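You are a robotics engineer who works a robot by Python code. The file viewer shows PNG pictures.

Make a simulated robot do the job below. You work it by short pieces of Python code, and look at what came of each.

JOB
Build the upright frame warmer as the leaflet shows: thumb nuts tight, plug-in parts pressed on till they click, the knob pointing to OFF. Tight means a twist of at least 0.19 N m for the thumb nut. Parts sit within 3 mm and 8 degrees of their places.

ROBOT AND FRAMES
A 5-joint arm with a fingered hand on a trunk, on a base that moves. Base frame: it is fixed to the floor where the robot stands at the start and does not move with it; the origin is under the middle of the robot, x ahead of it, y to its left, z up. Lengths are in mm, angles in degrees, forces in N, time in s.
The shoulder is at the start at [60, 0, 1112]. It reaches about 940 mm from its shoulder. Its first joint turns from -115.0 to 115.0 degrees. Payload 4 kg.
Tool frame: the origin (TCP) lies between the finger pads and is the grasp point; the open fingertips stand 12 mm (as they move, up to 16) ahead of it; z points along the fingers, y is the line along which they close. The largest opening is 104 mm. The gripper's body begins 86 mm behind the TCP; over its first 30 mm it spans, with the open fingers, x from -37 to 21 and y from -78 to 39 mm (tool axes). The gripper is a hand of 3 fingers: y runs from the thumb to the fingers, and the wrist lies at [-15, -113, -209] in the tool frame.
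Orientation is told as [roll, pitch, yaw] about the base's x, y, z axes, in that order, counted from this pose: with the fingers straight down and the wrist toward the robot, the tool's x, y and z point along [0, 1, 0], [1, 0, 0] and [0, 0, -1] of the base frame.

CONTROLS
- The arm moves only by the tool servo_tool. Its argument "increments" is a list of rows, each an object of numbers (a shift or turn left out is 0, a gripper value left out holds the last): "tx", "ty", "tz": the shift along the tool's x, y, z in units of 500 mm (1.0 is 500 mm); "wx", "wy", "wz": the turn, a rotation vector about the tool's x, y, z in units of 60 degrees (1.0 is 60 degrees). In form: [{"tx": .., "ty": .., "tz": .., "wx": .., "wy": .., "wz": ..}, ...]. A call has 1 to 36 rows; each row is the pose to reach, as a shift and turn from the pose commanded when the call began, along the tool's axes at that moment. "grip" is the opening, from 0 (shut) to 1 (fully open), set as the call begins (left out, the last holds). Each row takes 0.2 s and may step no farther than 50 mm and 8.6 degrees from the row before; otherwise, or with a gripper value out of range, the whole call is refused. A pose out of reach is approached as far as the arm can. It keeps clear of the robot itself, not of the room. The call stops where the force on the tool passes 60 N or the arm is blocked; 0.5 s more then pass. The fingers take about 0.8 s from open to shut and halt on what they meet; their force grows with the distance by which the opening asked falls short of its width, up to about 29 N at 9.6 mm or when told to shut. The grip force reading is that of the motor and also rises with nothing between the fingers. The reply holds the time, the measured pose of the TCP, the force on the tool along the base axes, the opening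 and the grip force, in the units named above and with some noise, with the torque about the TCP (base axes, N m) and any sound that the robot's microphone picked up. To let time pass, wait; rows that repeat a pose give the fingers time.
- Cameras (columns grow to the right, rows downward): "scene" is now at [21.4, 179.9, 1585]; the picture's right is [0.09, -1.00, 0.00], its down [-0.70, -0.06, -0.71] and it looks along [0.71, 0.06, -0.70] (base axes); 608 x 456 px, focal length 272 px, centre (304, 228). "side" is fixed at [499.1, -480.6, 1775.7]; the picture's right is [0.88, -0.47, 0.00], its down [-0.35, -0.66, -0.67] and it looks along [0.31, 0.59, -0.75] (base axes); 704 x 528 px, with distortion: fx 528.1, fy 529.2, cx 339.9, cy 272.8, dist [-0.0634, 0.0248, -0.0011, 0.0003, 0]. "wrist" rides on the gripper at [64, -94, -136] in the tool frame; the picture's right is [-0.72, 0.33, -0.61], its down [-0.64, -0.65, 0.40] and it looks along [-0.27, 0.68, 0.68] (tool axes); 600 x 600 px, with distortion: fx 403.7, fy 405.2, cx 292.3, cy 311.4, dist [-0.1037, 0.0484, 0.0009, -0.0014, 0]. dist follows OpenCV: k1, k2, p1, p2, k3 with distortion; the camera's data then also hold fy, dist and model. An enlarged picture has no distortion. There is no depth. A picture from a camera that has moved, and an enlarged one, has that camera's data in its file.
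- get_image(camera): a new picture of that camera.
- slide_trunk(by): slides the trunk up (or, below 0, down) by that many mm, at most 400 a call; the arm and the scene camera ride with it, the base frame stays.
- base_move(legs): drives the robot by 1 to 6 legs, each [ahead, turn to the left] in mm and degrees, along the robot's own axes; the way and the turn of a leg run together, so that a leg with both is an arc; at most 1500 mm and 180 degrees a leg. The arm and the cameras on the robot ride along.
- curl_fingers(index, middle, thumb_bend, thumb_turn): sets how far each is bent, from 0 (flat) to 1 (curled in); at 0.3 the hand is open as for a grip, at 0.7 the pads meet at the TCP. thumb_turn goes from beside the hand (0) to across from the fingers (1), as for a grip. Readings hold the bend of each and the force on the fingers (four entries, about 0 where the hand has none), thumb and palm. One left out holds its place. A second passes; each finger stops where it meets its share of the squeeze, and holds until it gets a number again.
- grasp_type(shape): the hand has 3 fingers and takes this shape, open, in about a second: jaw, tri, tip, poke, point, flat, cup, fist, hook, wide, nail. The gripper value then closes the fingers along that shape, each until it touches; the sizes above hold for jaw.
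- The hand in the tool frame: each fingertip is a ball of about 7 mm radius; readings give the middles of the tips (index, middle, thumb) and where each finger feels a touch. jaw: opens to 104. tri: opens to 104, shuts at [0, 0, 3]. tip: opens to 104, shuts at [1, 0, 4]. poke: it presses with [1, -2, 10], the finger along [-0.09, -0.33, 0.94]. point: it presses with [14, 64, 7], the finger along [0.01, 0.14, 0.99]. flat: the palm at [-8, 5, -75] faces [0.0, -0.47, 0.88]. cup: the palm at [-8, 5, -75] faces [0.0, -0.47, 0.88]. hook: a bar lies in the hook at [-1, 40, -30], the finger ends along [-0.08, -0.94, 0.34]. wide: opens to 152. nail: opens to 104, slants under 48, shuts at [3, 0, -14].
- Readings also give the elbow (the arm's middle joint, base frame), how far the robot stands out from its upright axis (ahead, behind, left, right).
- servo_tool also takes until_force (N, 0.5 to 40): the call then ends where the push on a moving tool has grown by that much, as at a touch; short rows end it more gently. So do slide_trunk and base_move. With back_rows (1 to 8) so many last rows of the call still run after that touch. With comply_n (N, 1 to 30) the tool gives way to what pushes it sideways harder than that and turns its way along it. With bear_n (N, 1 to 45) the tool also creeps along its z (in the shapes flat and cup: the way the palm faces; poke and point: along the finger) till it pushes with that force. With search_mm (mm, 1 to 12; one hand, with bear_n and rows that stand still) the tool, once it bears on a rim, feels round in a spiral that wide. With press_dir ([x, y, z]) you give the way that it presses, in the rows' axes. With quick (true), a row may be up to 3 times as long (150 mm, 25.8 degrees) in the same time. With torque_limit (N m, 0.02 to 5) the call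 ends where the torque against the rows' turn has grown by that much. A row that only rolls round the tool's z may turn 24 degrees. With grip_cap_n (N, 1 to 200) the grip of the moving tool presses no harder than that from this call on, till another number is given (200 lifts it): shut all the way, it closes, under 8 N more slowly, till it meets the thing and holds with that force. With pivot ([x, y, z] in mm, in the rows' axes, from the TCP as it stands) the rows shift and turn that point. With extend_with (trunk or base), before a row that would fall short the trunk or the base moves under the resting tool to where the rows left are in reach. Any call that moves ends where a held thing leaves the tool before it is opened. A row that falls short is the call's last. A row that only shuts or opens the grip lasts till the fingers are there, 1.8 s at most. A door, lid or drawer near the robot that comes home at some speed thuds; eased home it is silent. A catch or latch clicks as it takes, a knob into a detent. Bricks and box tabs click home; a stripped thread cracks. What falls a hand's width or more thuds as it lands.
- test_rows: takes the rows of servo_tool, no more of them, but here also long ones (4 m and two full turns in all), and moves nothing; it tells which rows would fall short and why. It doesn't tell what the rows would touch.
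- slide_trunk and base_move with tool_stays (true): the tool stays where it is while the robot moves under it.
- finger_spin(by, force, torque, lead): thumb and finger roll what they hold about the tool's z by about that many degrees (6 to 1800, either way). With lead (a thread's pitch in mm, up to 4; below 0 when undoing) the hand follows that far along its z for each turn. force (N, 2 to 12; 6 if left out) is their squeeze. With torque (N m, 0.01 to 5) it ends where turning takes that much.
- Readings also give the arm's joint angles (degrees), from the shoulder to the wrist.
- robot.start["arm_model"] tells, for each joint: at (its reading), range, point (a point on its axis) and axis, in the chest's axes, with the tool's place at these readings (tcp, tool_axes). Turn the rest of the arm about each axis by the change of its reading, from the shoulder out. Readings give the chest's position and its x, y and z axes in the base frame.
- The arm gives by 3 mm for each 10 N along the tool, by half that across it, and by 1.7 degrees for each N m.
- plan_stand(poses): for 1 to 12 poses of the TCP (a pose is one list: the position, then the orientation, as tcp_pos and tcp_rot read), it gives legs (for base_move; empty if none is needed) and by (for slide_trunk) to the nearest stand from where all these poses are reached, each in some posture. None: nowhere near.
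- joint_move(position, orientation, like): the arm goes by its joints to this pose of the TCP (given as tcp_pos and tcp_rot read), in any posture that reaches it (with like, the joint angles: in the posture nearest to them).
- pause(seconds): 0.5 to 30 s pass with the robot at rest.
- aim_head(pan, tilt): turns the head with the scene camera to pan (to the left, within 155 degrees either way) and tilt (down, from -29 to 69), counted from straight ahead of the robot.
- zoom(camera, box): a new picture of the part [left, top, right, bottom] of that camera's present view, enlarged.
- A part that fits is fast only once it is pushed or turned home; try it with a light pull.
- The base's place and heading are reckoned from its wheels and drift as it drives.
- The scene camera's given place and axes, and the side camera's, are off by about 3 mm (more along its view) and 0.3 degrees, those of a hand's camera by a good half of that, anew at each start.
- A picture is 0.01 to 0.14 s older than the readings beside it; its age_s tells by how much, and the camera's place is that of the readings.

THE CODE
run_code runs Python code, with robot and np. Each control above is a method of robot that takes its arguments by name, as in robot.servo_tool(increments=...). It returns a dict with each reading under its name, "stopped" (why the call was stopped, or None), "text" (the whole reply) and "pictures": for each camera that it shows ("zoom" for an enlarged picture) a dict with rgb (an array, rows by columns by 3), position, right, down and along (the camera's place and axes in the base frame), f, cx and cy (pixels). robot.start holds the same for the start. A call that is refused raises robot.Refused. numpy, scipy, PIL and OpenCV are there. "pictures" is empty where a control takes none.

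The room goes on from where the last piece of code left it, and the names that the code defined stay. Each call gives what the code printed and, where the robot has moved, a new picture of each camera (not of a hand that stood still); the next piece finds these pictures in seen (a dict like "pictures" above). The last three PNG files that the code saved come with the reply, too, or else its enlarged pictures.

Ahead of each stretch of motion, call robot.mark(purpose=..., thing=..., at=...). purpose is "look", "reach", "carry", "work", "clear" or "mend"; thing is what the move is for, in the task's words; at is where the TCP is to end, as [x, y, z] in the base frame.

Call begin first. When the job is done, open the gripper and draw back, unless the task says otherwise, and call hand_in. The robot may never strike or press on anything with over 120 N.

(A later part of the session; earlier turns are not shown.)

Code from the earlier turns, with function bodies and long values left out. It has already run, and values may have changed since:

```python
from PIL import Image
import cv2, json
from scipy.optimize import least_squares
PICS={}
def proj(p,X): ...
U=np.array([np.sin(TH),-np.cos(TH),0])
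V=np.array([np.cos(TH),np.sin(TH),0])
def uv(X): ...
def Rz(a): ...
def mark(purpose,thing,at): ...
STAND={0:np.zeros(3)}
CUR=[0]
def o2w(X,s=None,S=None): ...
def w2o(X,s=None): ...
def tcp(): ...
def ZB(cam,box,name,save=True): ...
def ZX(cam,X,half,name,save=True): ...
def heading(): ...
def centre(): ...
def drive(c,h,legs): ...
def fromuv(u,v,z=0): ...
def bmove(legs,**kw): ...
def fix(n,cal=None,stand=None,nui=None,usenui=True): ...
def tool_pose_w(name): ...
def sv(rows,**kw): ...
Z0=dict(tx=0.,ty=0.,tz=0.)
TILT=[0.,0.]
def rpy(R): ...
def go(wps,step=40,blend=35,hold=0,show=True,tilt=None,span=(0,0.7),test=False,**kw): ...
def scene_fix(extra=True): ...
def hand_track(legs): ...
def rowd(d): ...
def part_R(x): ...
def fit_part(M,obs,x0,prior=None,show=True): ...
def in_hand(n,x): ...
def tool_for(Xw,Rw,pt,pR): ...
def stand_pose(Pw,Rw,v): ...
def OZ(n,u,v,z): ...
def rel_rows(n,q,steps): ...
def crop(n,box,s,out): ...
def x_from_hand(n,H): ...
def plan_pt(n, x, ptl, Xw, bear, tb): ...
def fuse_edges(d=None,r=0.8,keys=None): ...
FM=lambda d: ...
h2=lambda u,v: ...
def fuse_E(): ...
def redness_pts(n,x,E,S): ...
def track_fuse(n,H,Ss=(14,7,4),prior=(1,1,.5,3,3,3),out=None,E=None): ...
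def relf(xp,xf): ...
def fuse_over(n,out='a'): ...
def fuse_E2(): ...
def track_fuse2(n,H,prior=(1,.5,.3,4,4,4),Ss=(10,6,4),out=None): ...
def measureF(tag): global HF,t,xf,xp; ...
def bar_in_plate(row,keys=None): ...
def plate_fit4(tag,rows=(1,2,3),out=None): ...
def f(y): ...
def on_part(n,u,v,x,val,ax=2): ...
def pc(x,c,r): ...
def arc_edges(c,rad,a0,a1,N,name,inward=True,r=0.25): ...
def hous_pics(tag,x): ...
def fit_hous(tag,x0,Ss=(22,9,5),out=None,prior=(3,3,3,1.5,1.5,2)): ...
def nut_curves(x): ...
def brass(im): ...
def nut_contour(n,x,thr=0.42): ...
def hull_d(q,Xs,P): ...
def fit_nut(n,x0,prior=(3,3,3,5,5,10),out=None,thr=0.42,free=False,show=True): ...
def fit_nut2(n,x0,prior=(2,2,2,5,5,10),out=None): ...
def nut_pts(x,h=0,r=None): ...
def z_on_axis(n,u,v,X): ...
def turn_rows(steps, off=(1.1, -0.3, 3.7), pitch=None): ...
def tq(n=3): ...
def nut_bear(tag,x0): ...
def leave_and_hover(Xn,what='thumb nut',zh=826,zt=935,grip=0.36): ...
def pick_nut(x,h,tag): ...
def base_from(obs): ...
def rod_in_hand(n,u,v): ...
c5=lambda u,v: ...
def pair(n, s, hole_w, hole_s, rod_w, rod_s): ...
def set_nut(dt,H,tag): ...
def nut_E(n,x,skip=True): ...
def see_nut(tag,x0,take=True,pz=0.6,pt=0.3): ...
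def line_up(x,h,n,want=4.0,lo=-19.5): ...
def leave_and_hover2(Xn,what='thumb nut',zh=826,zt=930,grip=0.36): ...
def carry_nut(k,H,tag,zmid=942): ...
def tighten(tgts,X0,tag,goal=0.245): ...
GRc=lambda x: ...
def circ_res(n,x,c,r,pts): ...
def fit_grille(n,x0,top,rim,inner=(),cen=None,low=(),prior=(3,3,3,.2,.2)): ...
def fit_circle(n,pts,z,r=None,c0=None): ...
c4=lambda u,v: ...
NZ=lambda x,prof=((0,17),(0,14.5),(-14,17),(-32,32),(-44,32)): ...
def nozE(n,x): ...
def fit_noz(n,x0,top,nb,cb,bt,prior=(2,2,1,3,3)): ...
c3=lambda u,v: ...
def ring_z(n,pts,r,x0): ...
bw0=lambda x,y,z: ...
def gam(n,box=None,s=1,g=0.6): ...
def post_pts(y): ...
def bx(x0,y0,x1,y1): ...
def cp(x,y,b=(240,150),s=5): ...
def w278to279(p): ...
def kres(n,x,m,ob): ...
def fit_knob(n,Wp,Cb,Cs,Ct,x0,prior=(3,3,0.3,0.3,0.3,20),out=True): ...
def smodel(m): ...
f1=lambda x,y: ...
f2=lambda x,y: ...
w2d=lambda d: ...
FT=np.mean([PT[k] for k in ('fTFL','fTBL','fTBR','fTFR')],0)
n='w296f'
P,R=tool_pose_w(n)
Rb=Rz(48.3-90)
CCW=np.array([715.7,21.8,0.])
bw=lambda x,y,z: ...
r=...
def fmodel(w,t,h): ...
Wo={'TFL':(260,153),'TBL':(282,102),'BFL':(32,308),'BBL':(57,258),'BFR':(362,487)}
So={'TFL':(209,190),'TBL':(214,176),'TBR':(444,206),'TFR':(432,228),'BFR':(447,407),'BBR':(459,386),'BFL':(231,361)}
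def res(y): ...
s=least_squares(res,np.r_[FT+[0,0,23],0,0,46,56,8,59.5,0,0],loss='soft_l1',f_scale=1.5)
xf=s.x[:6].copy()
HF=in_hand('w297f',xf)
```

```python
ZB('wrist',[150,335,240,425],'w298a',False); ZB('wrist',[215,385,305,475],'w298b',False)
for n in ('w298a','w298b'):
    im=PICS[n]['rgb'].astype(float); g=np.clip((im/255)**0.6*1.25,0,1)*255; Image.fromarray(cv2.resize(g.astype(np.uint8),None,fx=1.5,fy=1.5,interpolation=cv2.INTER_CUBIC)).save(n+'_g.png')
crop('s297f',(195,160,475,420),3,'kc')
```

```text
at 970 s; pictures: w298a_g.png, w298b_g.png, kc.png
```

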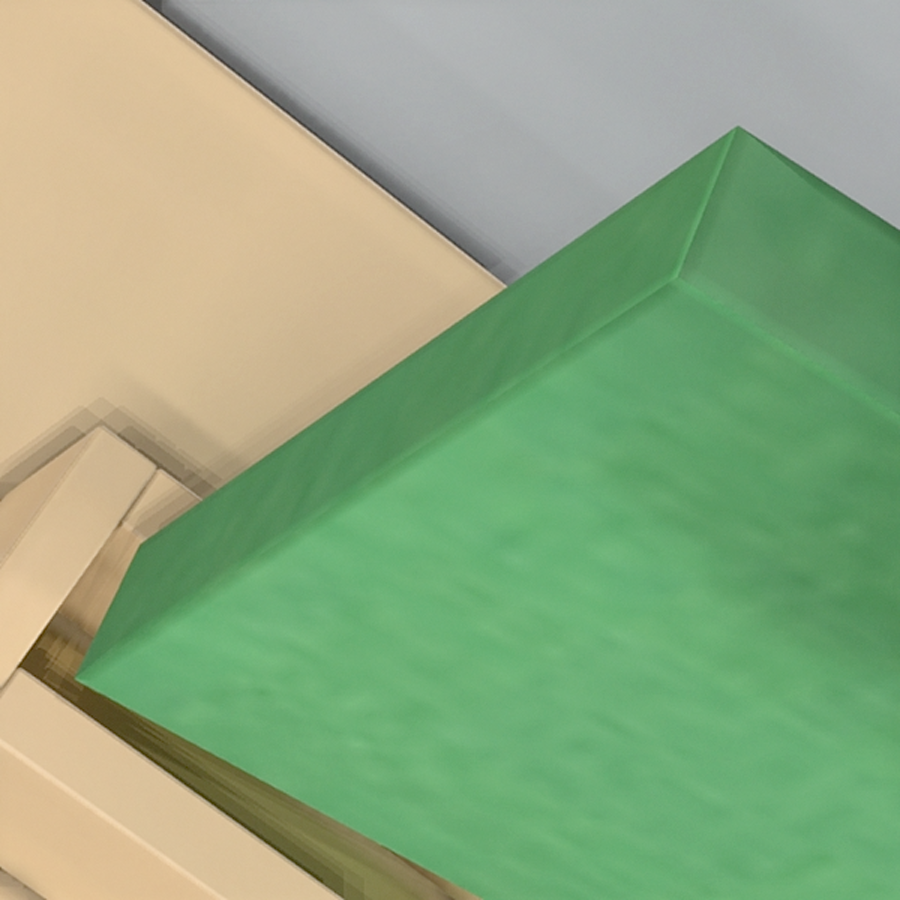

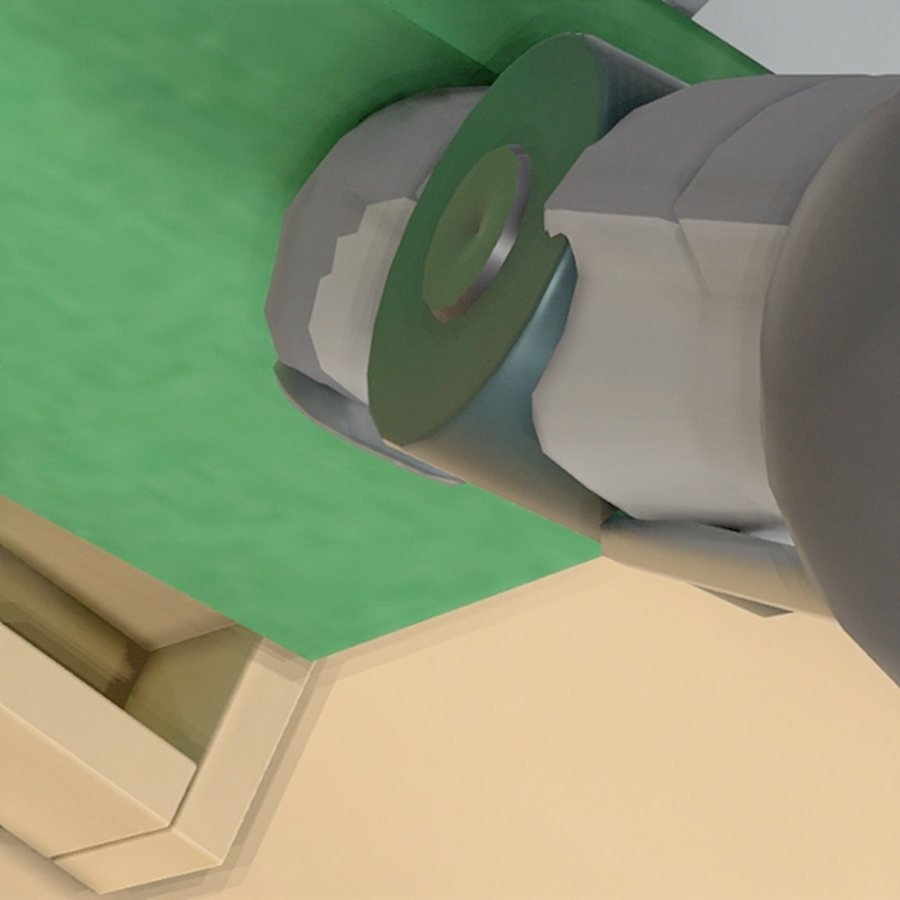

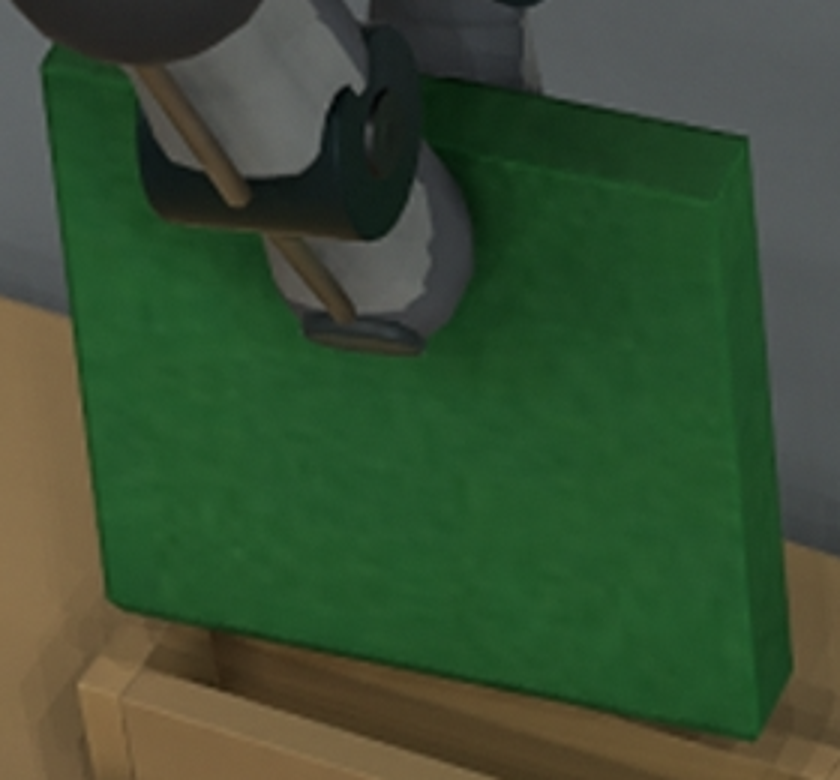

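```python
g15=lambda x,y:((x+.5)/1.5-.5,(y+.5)/1.5-.5)
Wo=[('w298a','TBL',*g15(738,126)),('w298a','TFL',*g15(676,277)),('w298a','BBL',*g15(141,545)),('w298a','BFL',*g15(75,680)),('w298b','BFR',*g15(314,661))]
So={k:cp(*v,b=(195,160),s=3) for k,v in {'TFL':(42,68),'TBR':(749,137),'TFR':(713,202),'BFR':(758,741),'BBR':(793,672),'BFL':(106,604)}.items()}
def res(y):
    x=y[:6]; M=fmodel(*y[6:9]); R=part_R(x)
    return np.r_[np.concatenate([proj(fix(n),x[:3]+R@np.array(M[k]))-(u,v) for n,k,u,v in Wo])/1.5,np.concatenate([proj(fix('s297f'),x[:3]+R@np.array(M[k]))-So[k]+y[9:11] for k in So])/0.7]
s=least_squares(res,np.r_[FT+[0,0,23],0,0,46,56,8,59.5,0,0],loss='soft_l1',f_scale=1.5); print(s.x.round(2),s.fun.round(1))
xf=s.x[:6].copy(); FD=s.x[6:9].copy(); HF=in_hand('w298a',xf); print(HF[0].round(2),HF[1].round(3))
Xt=bw(0,83,886); Rp=part_R(np.r_[Xt,-15,0,48.3])
Pw,Rw=tool_for(Xt,Rp,*HF); print(uv(Pw),rpy(Rw)); sh=stand_pose(Pw,Rw,22); print(uv(sh))
```

```text
[760.48 416.32 867.93  -3.41   0.82  46.84  56.08   8.11  58.04 -16.03   6.21] [-0.2 -0.8  0.6  0.  -0.   0.4  0.2  0.8 -0.7 -0.3 -1.2 -0.2 -0.2  0.5 -0.   1.1  0.6 -0.9  0.4  0.2  0.2 -0.6]
[1.63 0.05 0.46] [[-0.99  0.14 -0.01]
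 [ 0.14  0.99  0.06]
 [ 0.02  0.06 -1.  ]]
[418.23 654.13 886.54] [-2.83 11.45 40.21]
[388.39  22.     0.  ]
at 970 s; pictures: none, as the robot has not moved
```

```python
Xt=bw(0,101,928); Rp=part_R(np.r_[Xt,-21,0,48.3]); Pw,Rw=tool_for(Xt,Rp,*HF); sh=stand_pose(Pw,Rw,18); print(uv(Pw),rpy(Rw),uv(sh))
ride=uv(sh)[0]-192.7
Pm=w2o(Pw-U*ride); print(uv(o2w(Pm)),ride)
r=go([tcp()+w2d(-V*25)+[0,0,25],Pm],tilt=[rpy(Rw)[0],rpy(Rw)[1]],span=(0.15,0.95),step=30)
turn=-51.3-(heading()+STAND[CUR[0]][2]); print(turn)
if not r.get('stopped'):
    r=bmove([[0,round(turn,1)]],tool_stays=True)
ZB('wrist',[150,320,310,480],'w299f')
```

```text
[415.22 671.93 928.56] [-3.71 17.39 39.99] [338.21  18.     0.  ]
[269.71 671.93 928.56] 145.5121710178223
t=972.1 P=[723.84 130.7  928.36] (read [723.6, 130.5, 929.5]) rot=[-3.4, 17.7, 30.0] F=[0.5, -0.7, -0.1] T=[-0.01, -0.01, 0.02] w=1.9 g=11.2 ff=[11.1, 0.0, 0.0, 0.2, 11.1, 0.0] tips=[[2.6, 7.9, 3.7], [-9.1, -2.5, -57.8], [1.2, -8.7, 2.9]] stopped=None
   >> touch: [[2.2, 4.3, 3.1], -, [1.8, -4.5, 2.7]]
   err [-3.2  -0.19 -0.2 ]
-56.372561802626976
t=979.7 P=[726.37 123.76 928.45] (read [726.2, 123.3, 927.5]) rot=[-2.5, 17.2, 29.7] F=[-0.2, -0.7, -0.5] T=[0.01, -0.03, -0.01] w=2.3 g=10.8 ff=[11.1, 0.0, 0.0, 0.0, 11.2, 0.1] tips=[[2.6, 7.9, 3.7], [-9.1, -2.5, -57.8], [2.0, -9.5, 3.4]] stopped=None joint angles=[-73.1, 47.7, 0.0, 73.2, 0.0, 39.2, -7.1] robot x, y, heading=[99.3, -101.4, -49.4]
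   >> touch: [[2.5, 4.6, 3.7], -, [2.0, -3.2, 3.6]]
   >> cut short: leg 1
   shoulder uv [ 191.46   27.03 1113.1 ] heading -49.40802679409656
at 980 s; pictures: scene, wrist, side, w299f.png
```

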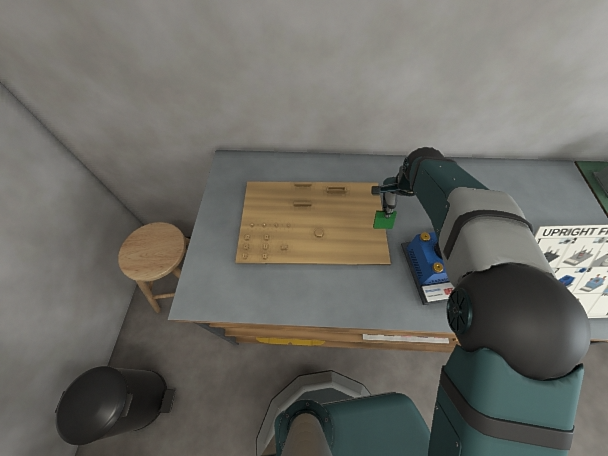

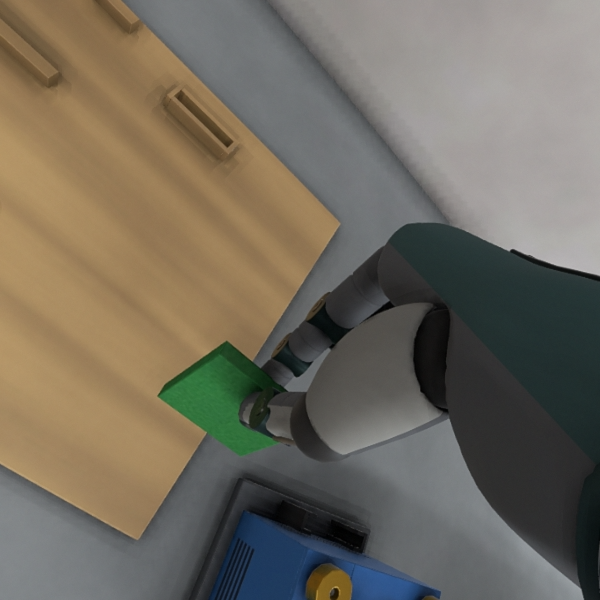

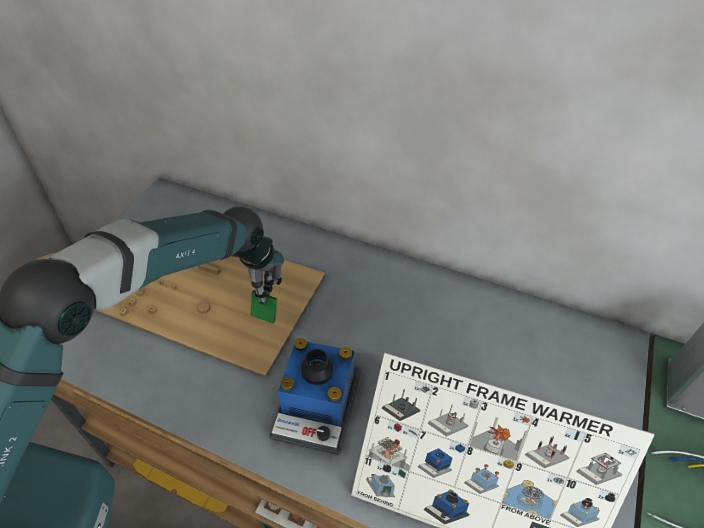

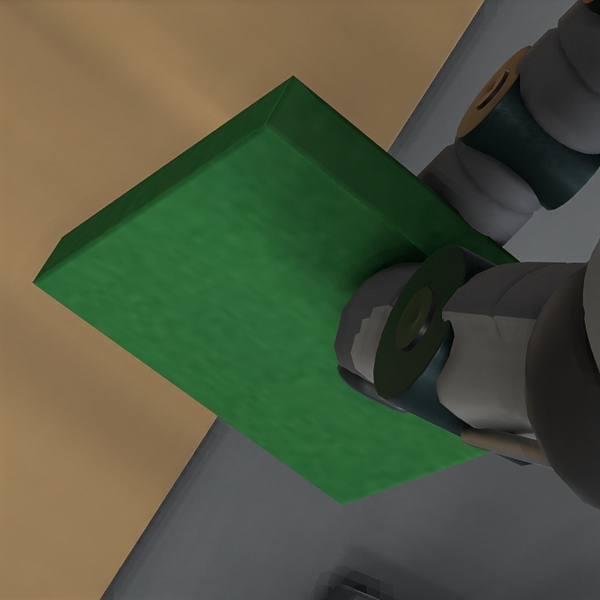

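```python
scene_fix()
ZB('wrist',[265,475,375,585],'w300p',False); gam('w300p',(0,0,600,600),2,0.45)
ZB('wrist',[265,485,325,545],'w300l',False); ZB('wrist',[318,505,378,565],'w300r',False)
for n in ('w300p','w300l','w300r'):
    im=PICS[n]['rgb'].astype(float); g=np.clip((im/255)**0.55*1.6,0,1)*255; Image.fromarray(cv2.resize(g.astype(np.uint8),None,fx=1.5,fy=1.5,interpolation=cv2.INTER_CUBIC)).save(n+'_g.png')
```

```text
stand [-43.88  67.89   6.96] n 3 res {'bBL': 0.3, 'fholder': 0.6, 'bFR': 0.9}
   shoulder uv [ 191.18   27.68 1113.1 ] heading -42.45
at 980 s; pictures: w300p_g.png, w300l_g.png, w300r_g.png
```

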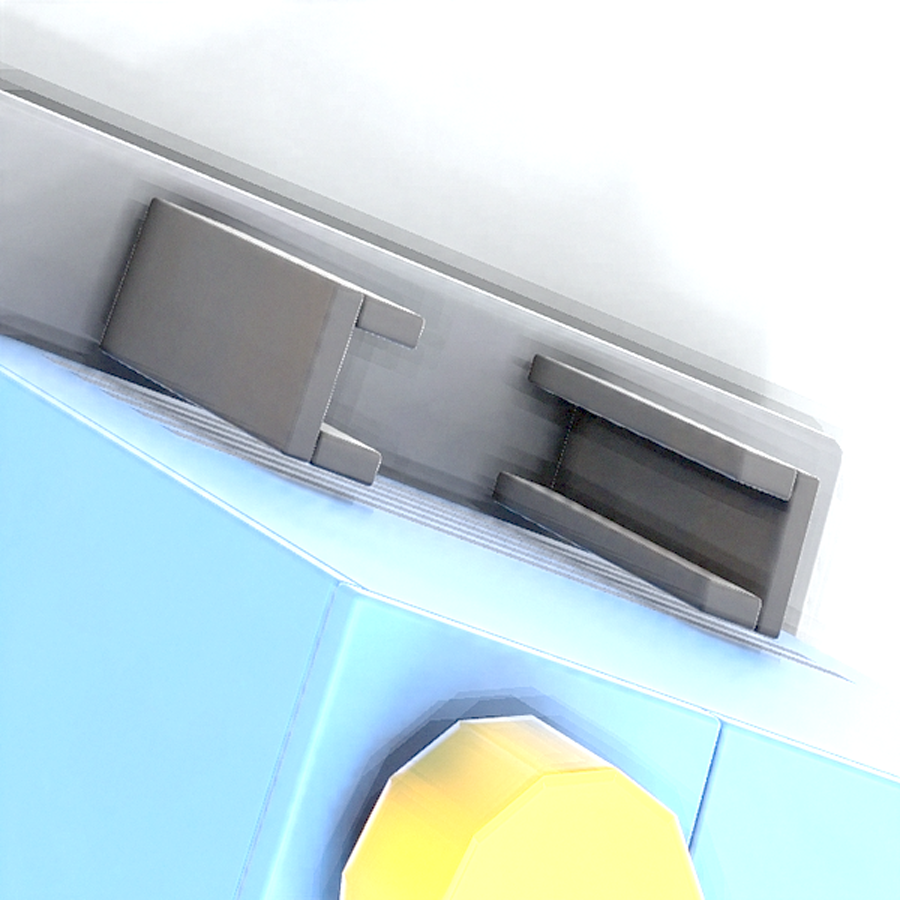

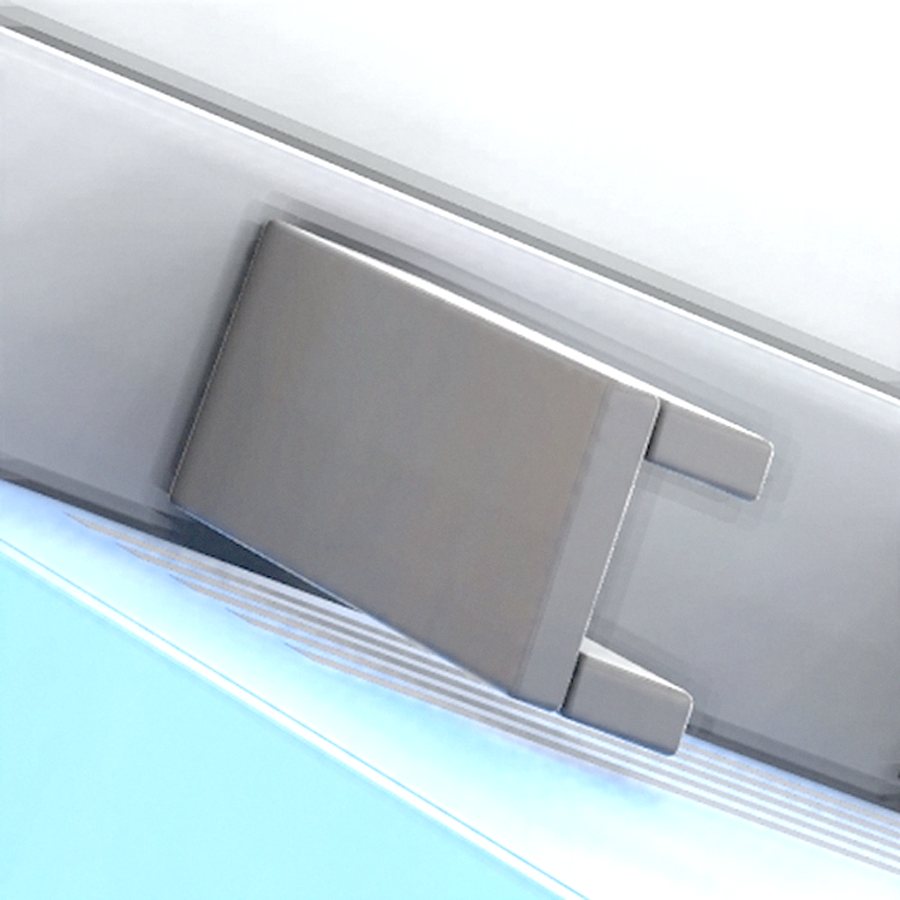

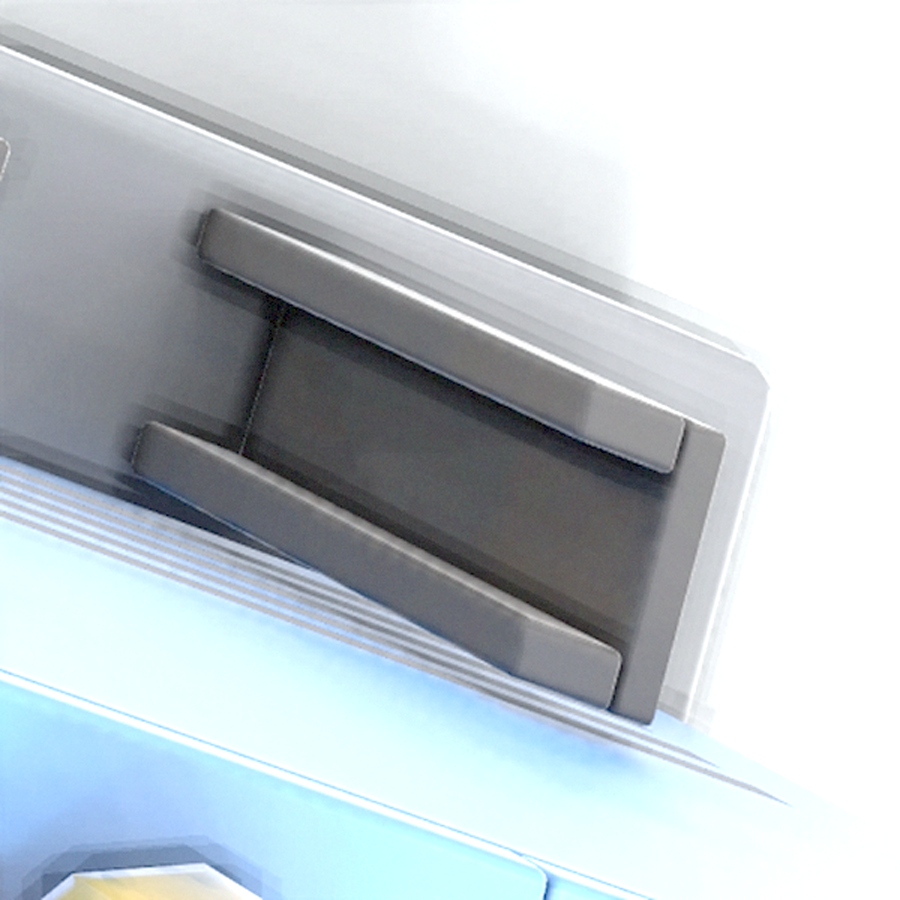

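```python
POB=[('w300l',(-1,'o','B',1),607,378),('w300l',(-1,'i','B',1),661,400),('w300l',(-1,'i','F',1),561,714),('w300l',(-1,'o','F',1),513,694),
('w300l',(-1,'f','B',1),776,444),('w300l',(-1,'f','b',1),757,501),('w300l',(-1,'i','b',1),644,458),('w300l',(-1,'i','f',1),580,651),('w300l',(-1,'f','f',1),695,697),('w300l',(-1,'f','F',1),676,757),
('w300l',(-1,'o','B',0),268,218),('w300l',(-1,'o','F',0),171,497),
('w300r',(1,'i','B',1),686,418),('w300r',(1,'o','B',1),728,434),('w300r',(1,'o','F',1),651,726),('w300r',(1,'i','F',1),608,709),
('w300r',(1,'i','b',1),671,475),('w300r',(1,'f','b',1),577,438),('w300r',(1,'f','B',1),590,380),('w300r',(1,'i','f',1),623,652),('w300r',(1,'f','f',1),527,615),('w300r',(1,'f','F',1),512,675),
('w300r',(1,'f','B',0),210,207),('w300r',(1,'f','b',0),197,259),('w300r',(1,'f','f',0),146,420),('w300r',(1,'f','F',0),132,471)]
def ppt(k,m):
    s_,a,b,t=k; return np.array([s_*{'o':m[0],'i':m[1],'f':m[2]}[a],{'B':m[3],'b':m[4],'f':-m[4],'F':-m[3]}[b],0 if t else -m[5]])
def res(y):
    R=Rz(y[2]-90); m=y[3:]; X=np.r_[y[:2],792.7+m[5]]
    return np.concatenate([proj(fix(n),X+R@ppt(k,m))-g15(u,v) for n,k,u,v in POB])
s=least_squares(res,np.r_[bw(0,71,0)[:2],48.3,31.8,28.9,21,7.3,4.45,34],loss='soft_l1',f_scale=1.5); print(s.x.round(2),np.sqrt(np.mean(s.fun**2)).round(2),bw(0,71.15,0)); PM=s.x[3:].copy(); PX=np.r_[s.x[:2],792.7+PM[5],0,0,s.x[2]]
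FM=fmodel(56.1,8.1,58.0)
xf=fit_part(FM,[('w299f','TBL',294,76),('w299f','TFL',266,123),('w299f','BBL',62,238),('w299f','BFL',32,283),('w299f','BFR',343,505)],x_from_hand('w299f',HF),prior=(3,3,3,10,10,10))
HF2=in_hand('w299f',xf); print(HF2[0].round(2),HF2[1].round(3),rpy(tool_pose_w('w299f')[1]))
```

```text
[762.13  74.4   47.94  31.89  28.59  21.15   7.4    4.55  34.46] 1.09 [763.03  74.92   0.  ]
part uv [267.82 669.23 927.67] tilt(back up, right down) [-21.67  -0.69] bearing 37.76 px [ 0.  -1.8 -0.1  1.3  0.2 -0.3  0.3  0.6 -0.4  0. ]
[2.18 0.51 0.57] [[-1.    0.02 -0.03]
 [ 0.02  1.    0.08]
 [ 0.03  0.08 -1.  ]] [-2.57 17.2  36.72]
at 980 s; pictures: none, as the robot has not moved
```

```python
TILT[:]=[-2.5,17.2]
def pw(x,y,z): return PX[:3]+Rz(PX[5]-90)@np.array([x,y,z],float)      # post frame: middle of the mouth
Rp=part_R(np.r_[0,0,0,-15,-1.0,48.0]); Xt=pw(0,4.3,-2)-Rp@np.array([0,4.05,-58]); Pw,Rw=tool_for(Xt,Rp,*HF2); print(uv(Pw),rpy(Rw))
def sim(legs):
    c,h,tr=drive(centre(),heading(),legs); s_=o2w(np.r_[c+60*np.array([np.cos(np.radians(h)),np.sin(np.radians(h))]),0]); ht=hand_track(legs); return o2w(np.r_[c,0]),h,s_,ht
def hand_end(legs):
    c,h,_=drive(centre(),heading(),legs); return o2w(np.r_[c,0]+Rz(h-heading())@(tcp()-np.r_[centre(),0]))
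def res(y):
    legs=[[y[0],y[1]],[y[2],y[3]]]; c,h,s_,ht=sim(legs); sh=stand_pose(Pw,Rw,uv(s_)[1]); he=Rz(90-PX[5])@(hand_end(legs)-PX[:3])
    return [uv(s_)[0]-uv(sh)[0],(he[0]+0)*0.5,(uv(c)[1]-70)*0.5,(uv(hand_end(legs[:1]))[0]-412)*0.2]
s=least_squares(res,[100,-4,190,16]); lg=[[round(s.x[0],1),round(s.x[1],2)],[round(s.x[2],1),round(s.x[3],2)]]; c,h,s_,ht=sim(lg); print(lg,s.fun,uv(c),h+STAND[CUR[0]][2]+51.3,uv(s_)); print(ht); print(Rz(90-PX[5])@(hand_end(lg)-PX[:3]))
```

```text
[417.15 656.28 882.98] [-2.75 10.53 47.01]
[[np.float64(89.8), np.float64(-4.7)], [np.float64(190.2), np.float64(16.92)]] [-0. -0. -0. -0.] [406.02  69.98   0.  ] 21.07004089231617 [462.01  91.55   0.  ]
[[305. 669.]
 [341. 669.]
 [377. 667.]
 [412. 666.]
 [412. 683.]
 [410. 701.]
 [407. 718.]
 [403. 735.]]
[  0.07  94.8  101.29]
at 980 s; pictures: none, as the robot has not moved
```

```python
def res(y):
    legs=[[y[0],0],[y[1],y[2]]]; c,h,s_,ht=sim(legs); sh=stand_pose(Pw,Rw,uv(s_)[1]); he=Rz(90-PX[5])@(hand_end(legs)-PX[:3])
    return [uv(s_)[0]-uv(sh)[0],(he[0]+0)*0.5,(uv(hand_end(legs[:1]))[0]-415)*0.2]
s=least_squares(res,[140,140,12]); lg=[[float(round(s.x[0],1)),0.0],[float(round(s.x[1],1)),float(round(s.x[2],2))]]; c,h,s_,ht=sim(lg); print(lg,s.fun,uv(c),h+STAND[CUR[0]][2]+51.3,uv(s_))
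print([ (Rz(90-PX[5])@(fromuv(*p,928)-PX[:3])).round() for p in ht])
if uv(c)[1]<82:
    r=bmove(lg); scene_fix()
    ZB('wrist',[130,300,330,500],'w301f')
```

```text
[[146.8, 0.0], [133.6, 12.28]] [-0. -0.  0.] [405.75  75.52   0.  ] 21.130040892316174 [461.71  97.15   0.  ]
[array([-106.,   51.,  101.]), array([-69.,  50., 101.]), array([-32.,  50., 101.]), array([  5.,  50., 101.]), array([  5.,  63., 101.]), array([  4.,  75., 101.]), array([  2.,  88., 101.]), array([ -0., 100., 101.])]
t=982.2 P=[853.31  51.96 928.72] (read [853.0, 50.8, 928.6]) rot=[-2.5, 17.2, 41.5] F=[0.6, -0.2, 0.2] T=[0.02, 0.01, 0.0] w=2.3 g=11.0 ff=[11.1, 0.0, 0.0, 0.1, 11.1, 0.1] tips=[[2.6, 7.9, 3.7], [-9.1, -2.5, -57.8], [2.0, -9.5, 3.4]] stopped=None joint angles=[-73.1, 47.7, 0.0, 73.2, 0.0, 39.2, -7.2] robot x, y, heading=[284.0, -298.0, -37.2]
   >> touch: [[1.6, 4.2, 4.6], -, [2.0, -3.8, 3.3]]
   shoulder uv [ 452.28   95.54 1112.18] heading -37.47951392761811
stand [-41.19  65.35   7.09] n 3 res {'bBL': 0.7, 'fholder': 0.2, 'bFR': 0.3}
   shoulder uv [ 457.15   96.81 1112.18] heading -30.38
at 982 s; pictures: scene, wrist, side, w301f.png
```

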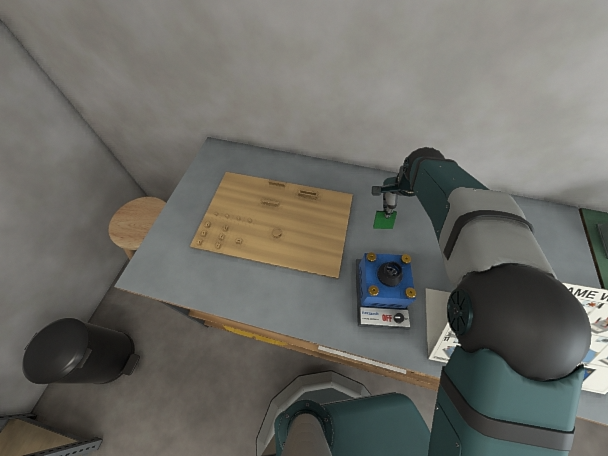

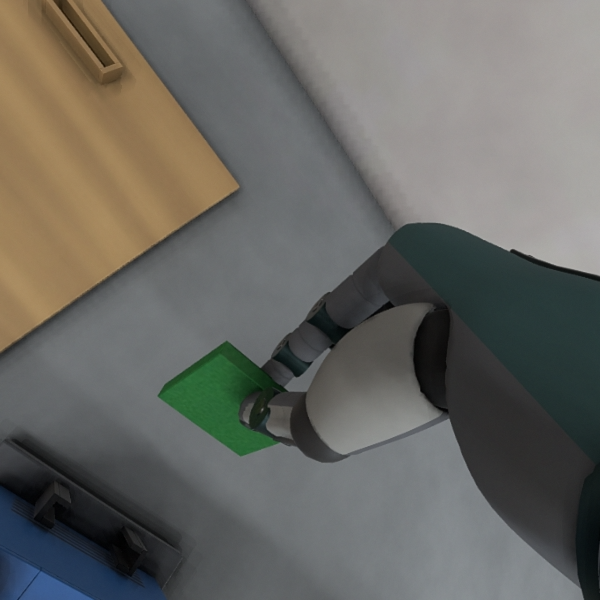

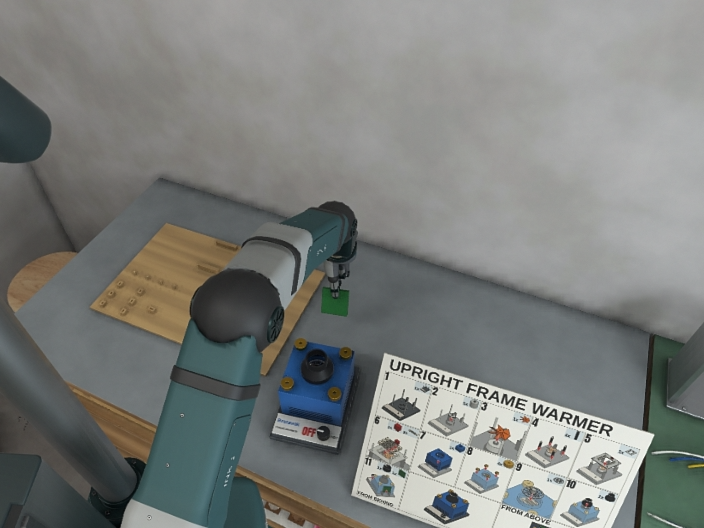

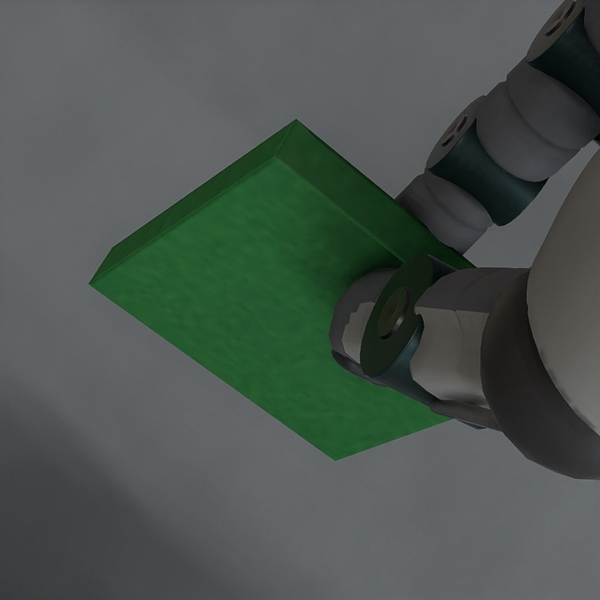

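```python
def bright(n,g=0.55,k=1.6,s=1.5):
    im=PICS[n]['rgb'].astype(float); G=np.clip((im/255)**g*k,0,1)*255; Image.fromarray(cv2.resize(G.astype(np.uint8),None,fx=s,fy=s,interpolation=cv2.INTER_CUBIC)).save(n+'_g.png')
ZB('wrist',[22,472,82,532],'w302l',False); ZB('wrist',[98,518,158,578],'w302r',False); ZB('wrist',[150,330,280,460],'w302f',False)
bright('w302l'); bright('w302r'); bright('w302f',0.6,1.3)
```

```text
at 982 s; pictures: w302l_g.png, w302r_g.png, w302f_g.png
```

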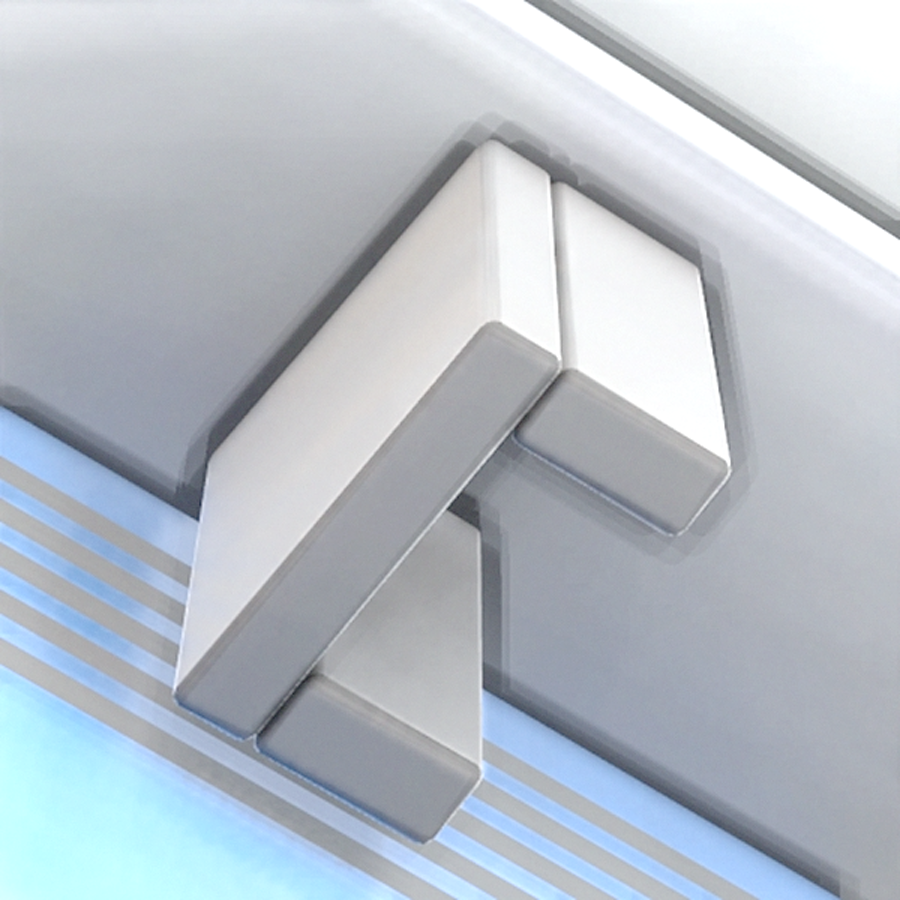

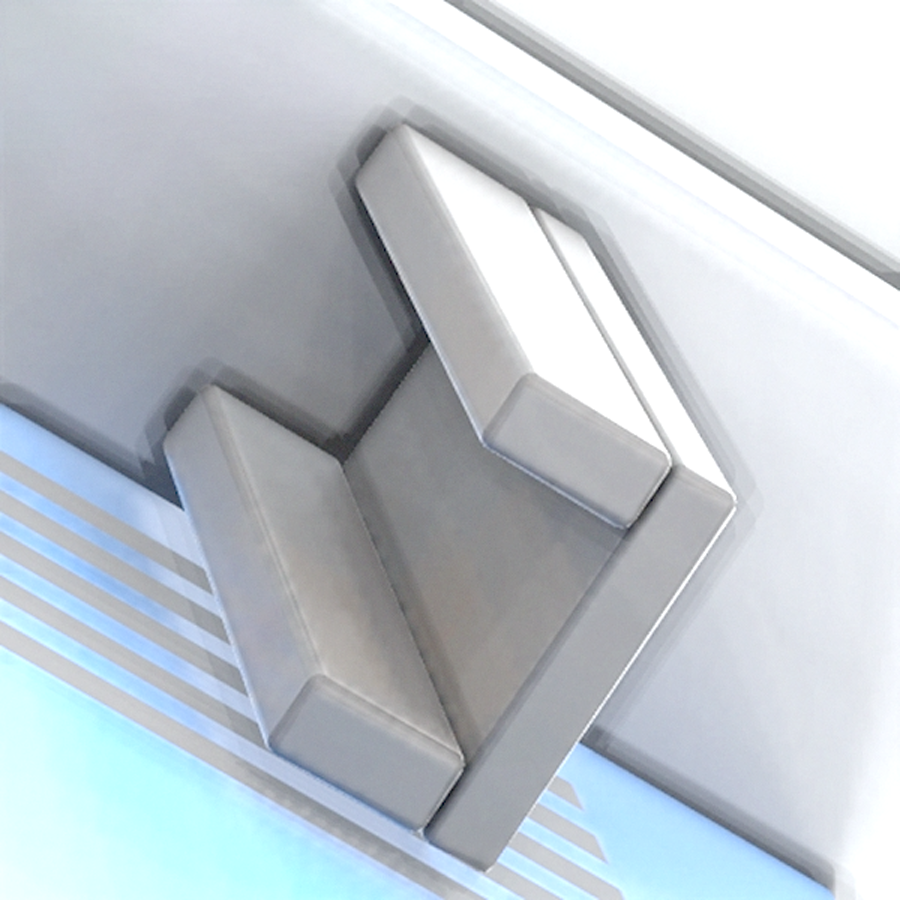

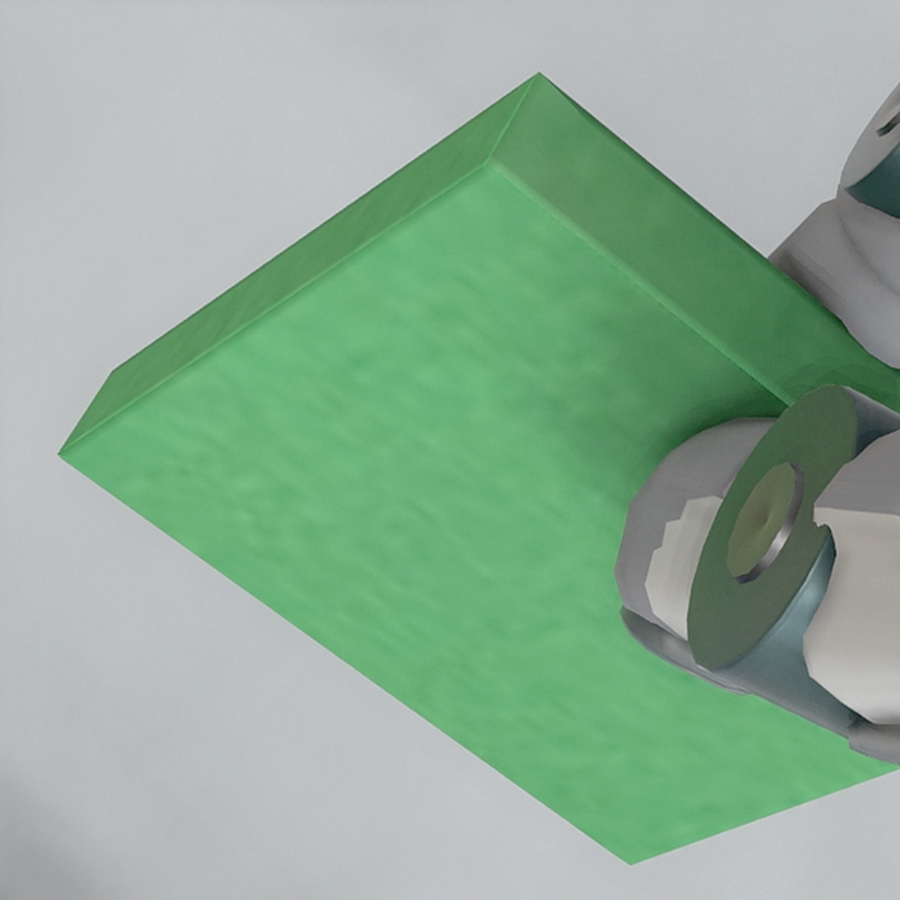

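```python
POB2=[('w302l',(-1,'o','B',1),494,318),('w302l',(-1,'i','B',1),566,363),('w302l',(-1,'i','F',1),253,742),('w302l',(-1,'o','F',1),171,697),
('w302l',(-1,'f','B',1),734,466),('w302l',(-1,'f','b',1),680,540),('w302l',(-1,'i','b',1),511,437),('w302l',(-1,'i','f',1),314,671),('w302l',(-1,'f','f',1),487,772),('w302l',(-1,'f','F',1),429,847),
('w302l',(-1,'o','B',0),487,137),('w302l',(-1,'o','F',0),208,458),('w302l',(-1,'f','B',0),700,265),
('w302r',(1,'i','B',1),674,460),('w302r',(1,'o','B',1),739,499),('w302r',(1,'o','F',1),487,873),('w302r',(1,'i','F',1),421,832),
('w302r',(1,'i','b',1),628,531),('w302r',(1,'f','b',1),480,443),('w302r',(1,'f','B',1),526,371),('w302r',(1,'i','f',1),467,759),('w302r',(1,'f','f',1),317,672),('w302r',(1,'f','F',1),269,750),
('w302r',(1,'f','B',0),402,121),('w302r',(1,'f','b',0),354,180),('w302r',(1,'f','f',0),211,383),('w302r',(1,'f','F',0),163,441)]
def res(y):
    m=y[8:]; out=[]
    for q,O in ((y[:4],POB),(y[4:8],POB2)):
        R=Rz(q[3]-90); out+=[proj(fix(n),q[:3]+R@ppt(k,m))-g15(u,v) for n,k,u,v in O]+[[(q[2]-m[5]-792.7)/1.0]]
    return np.concatenate(out)
s=least_squares(res,np.r_[PX[:3],48,PX[:3],48,PM],loss='soft_l1',f_scale=1.5); print(s.x.round(2),np.sqrt(np.mean(s.fun**2)).round(2)); PM=s.x[8:].copy(); PX=np.r_[s.x[4:7],0,0,s.x[7]]
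FOB={'TBL':(539,71),'TFL':(490,158),'BBL':(112,371),'BFL':(57,455),'BFR':(631,865)}
xf=fit_part(FM,[('w302f',k,*g15(*v)) for k,v in FOB.items()],x_from_hand('w302f',HF2),prior=(3,3,3,10,10,10))
HF2=in_hand('w302f',xf); print(HF2[0].round(2),HF2[1].round(3))
q=plan_pt('w302f',xf,(0,4.05,-58),pw(0.5,5,9),48.0,-20)
```

```text
[762.23  74.3  826.98  47.94 762.72  74.54 827.32  47.81  31.96  28.6   21.17   7.4    4.57  34.45] 1.18
part uv [398.87 740.24 927.85] tilt(back up, right down) [-21.78  -0.82] bearing 49.73 px [ 1.  -2.1 -0.9  1.4  0.3  0.   0.2  0.5 -0.5 -0.2]
[2.26 0.69 0.59] [[-1.    0.02 -0.03]
 [ 0.02  1.    0.08]
 [ 0.03  0.08 -1.  ]]
tcp [795.6  -2.6 893.1] shift [-57.8 -54.5 -35.7] roll,pitch [-2.54 15.45] part right-down -0.73
at 982 s; pictures: none, as the robot has not moved
```

```python
mark('carry','filter',q[:3]+[-4,-4,-12])
r=sv(rel_rows('w302f',q,[(0.15,3),(0.4,6),(0.65,7),(0.85,5),(0.96,2),(1,0),(1,0)])); TILT[:]=q[3:]
ZB('wrist',[130,360,200,430],'w303l',False); ZB('wrist',[150,330,280,460],'w303f',False); ZB('wrist',[200,420,270,490],'w303r',False)
bright('w303l'); bright('w303r'); bright('w303f',0.6,1.3)
```

```text
t=983.6 P=[794.1   -2.78 893.57] (read [793.6, -3.2, 893.9]) rot=[-2.5, 15.7, 40.0] F=[0.9, -0.1, -0.9] T=[0.01, -0.02, 0.01] w=2.3 g=11.5 ff=[11.0, 0.0, 0.0, 0.0, 11.0, 0.0] tips=[[2.6, 7.9, 3.7], [-9.1, -2.5, -57.8], [2.0, -9.5, 3.4]] stopped=None
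   >> touch: [[1.9, 3.4, 4.3], -, [2.2, -3.8, 2.8]]
at 984 s; pictures: scene, wrist, side, w303l_g.png, w303r_g.png, w303f_g.png
```

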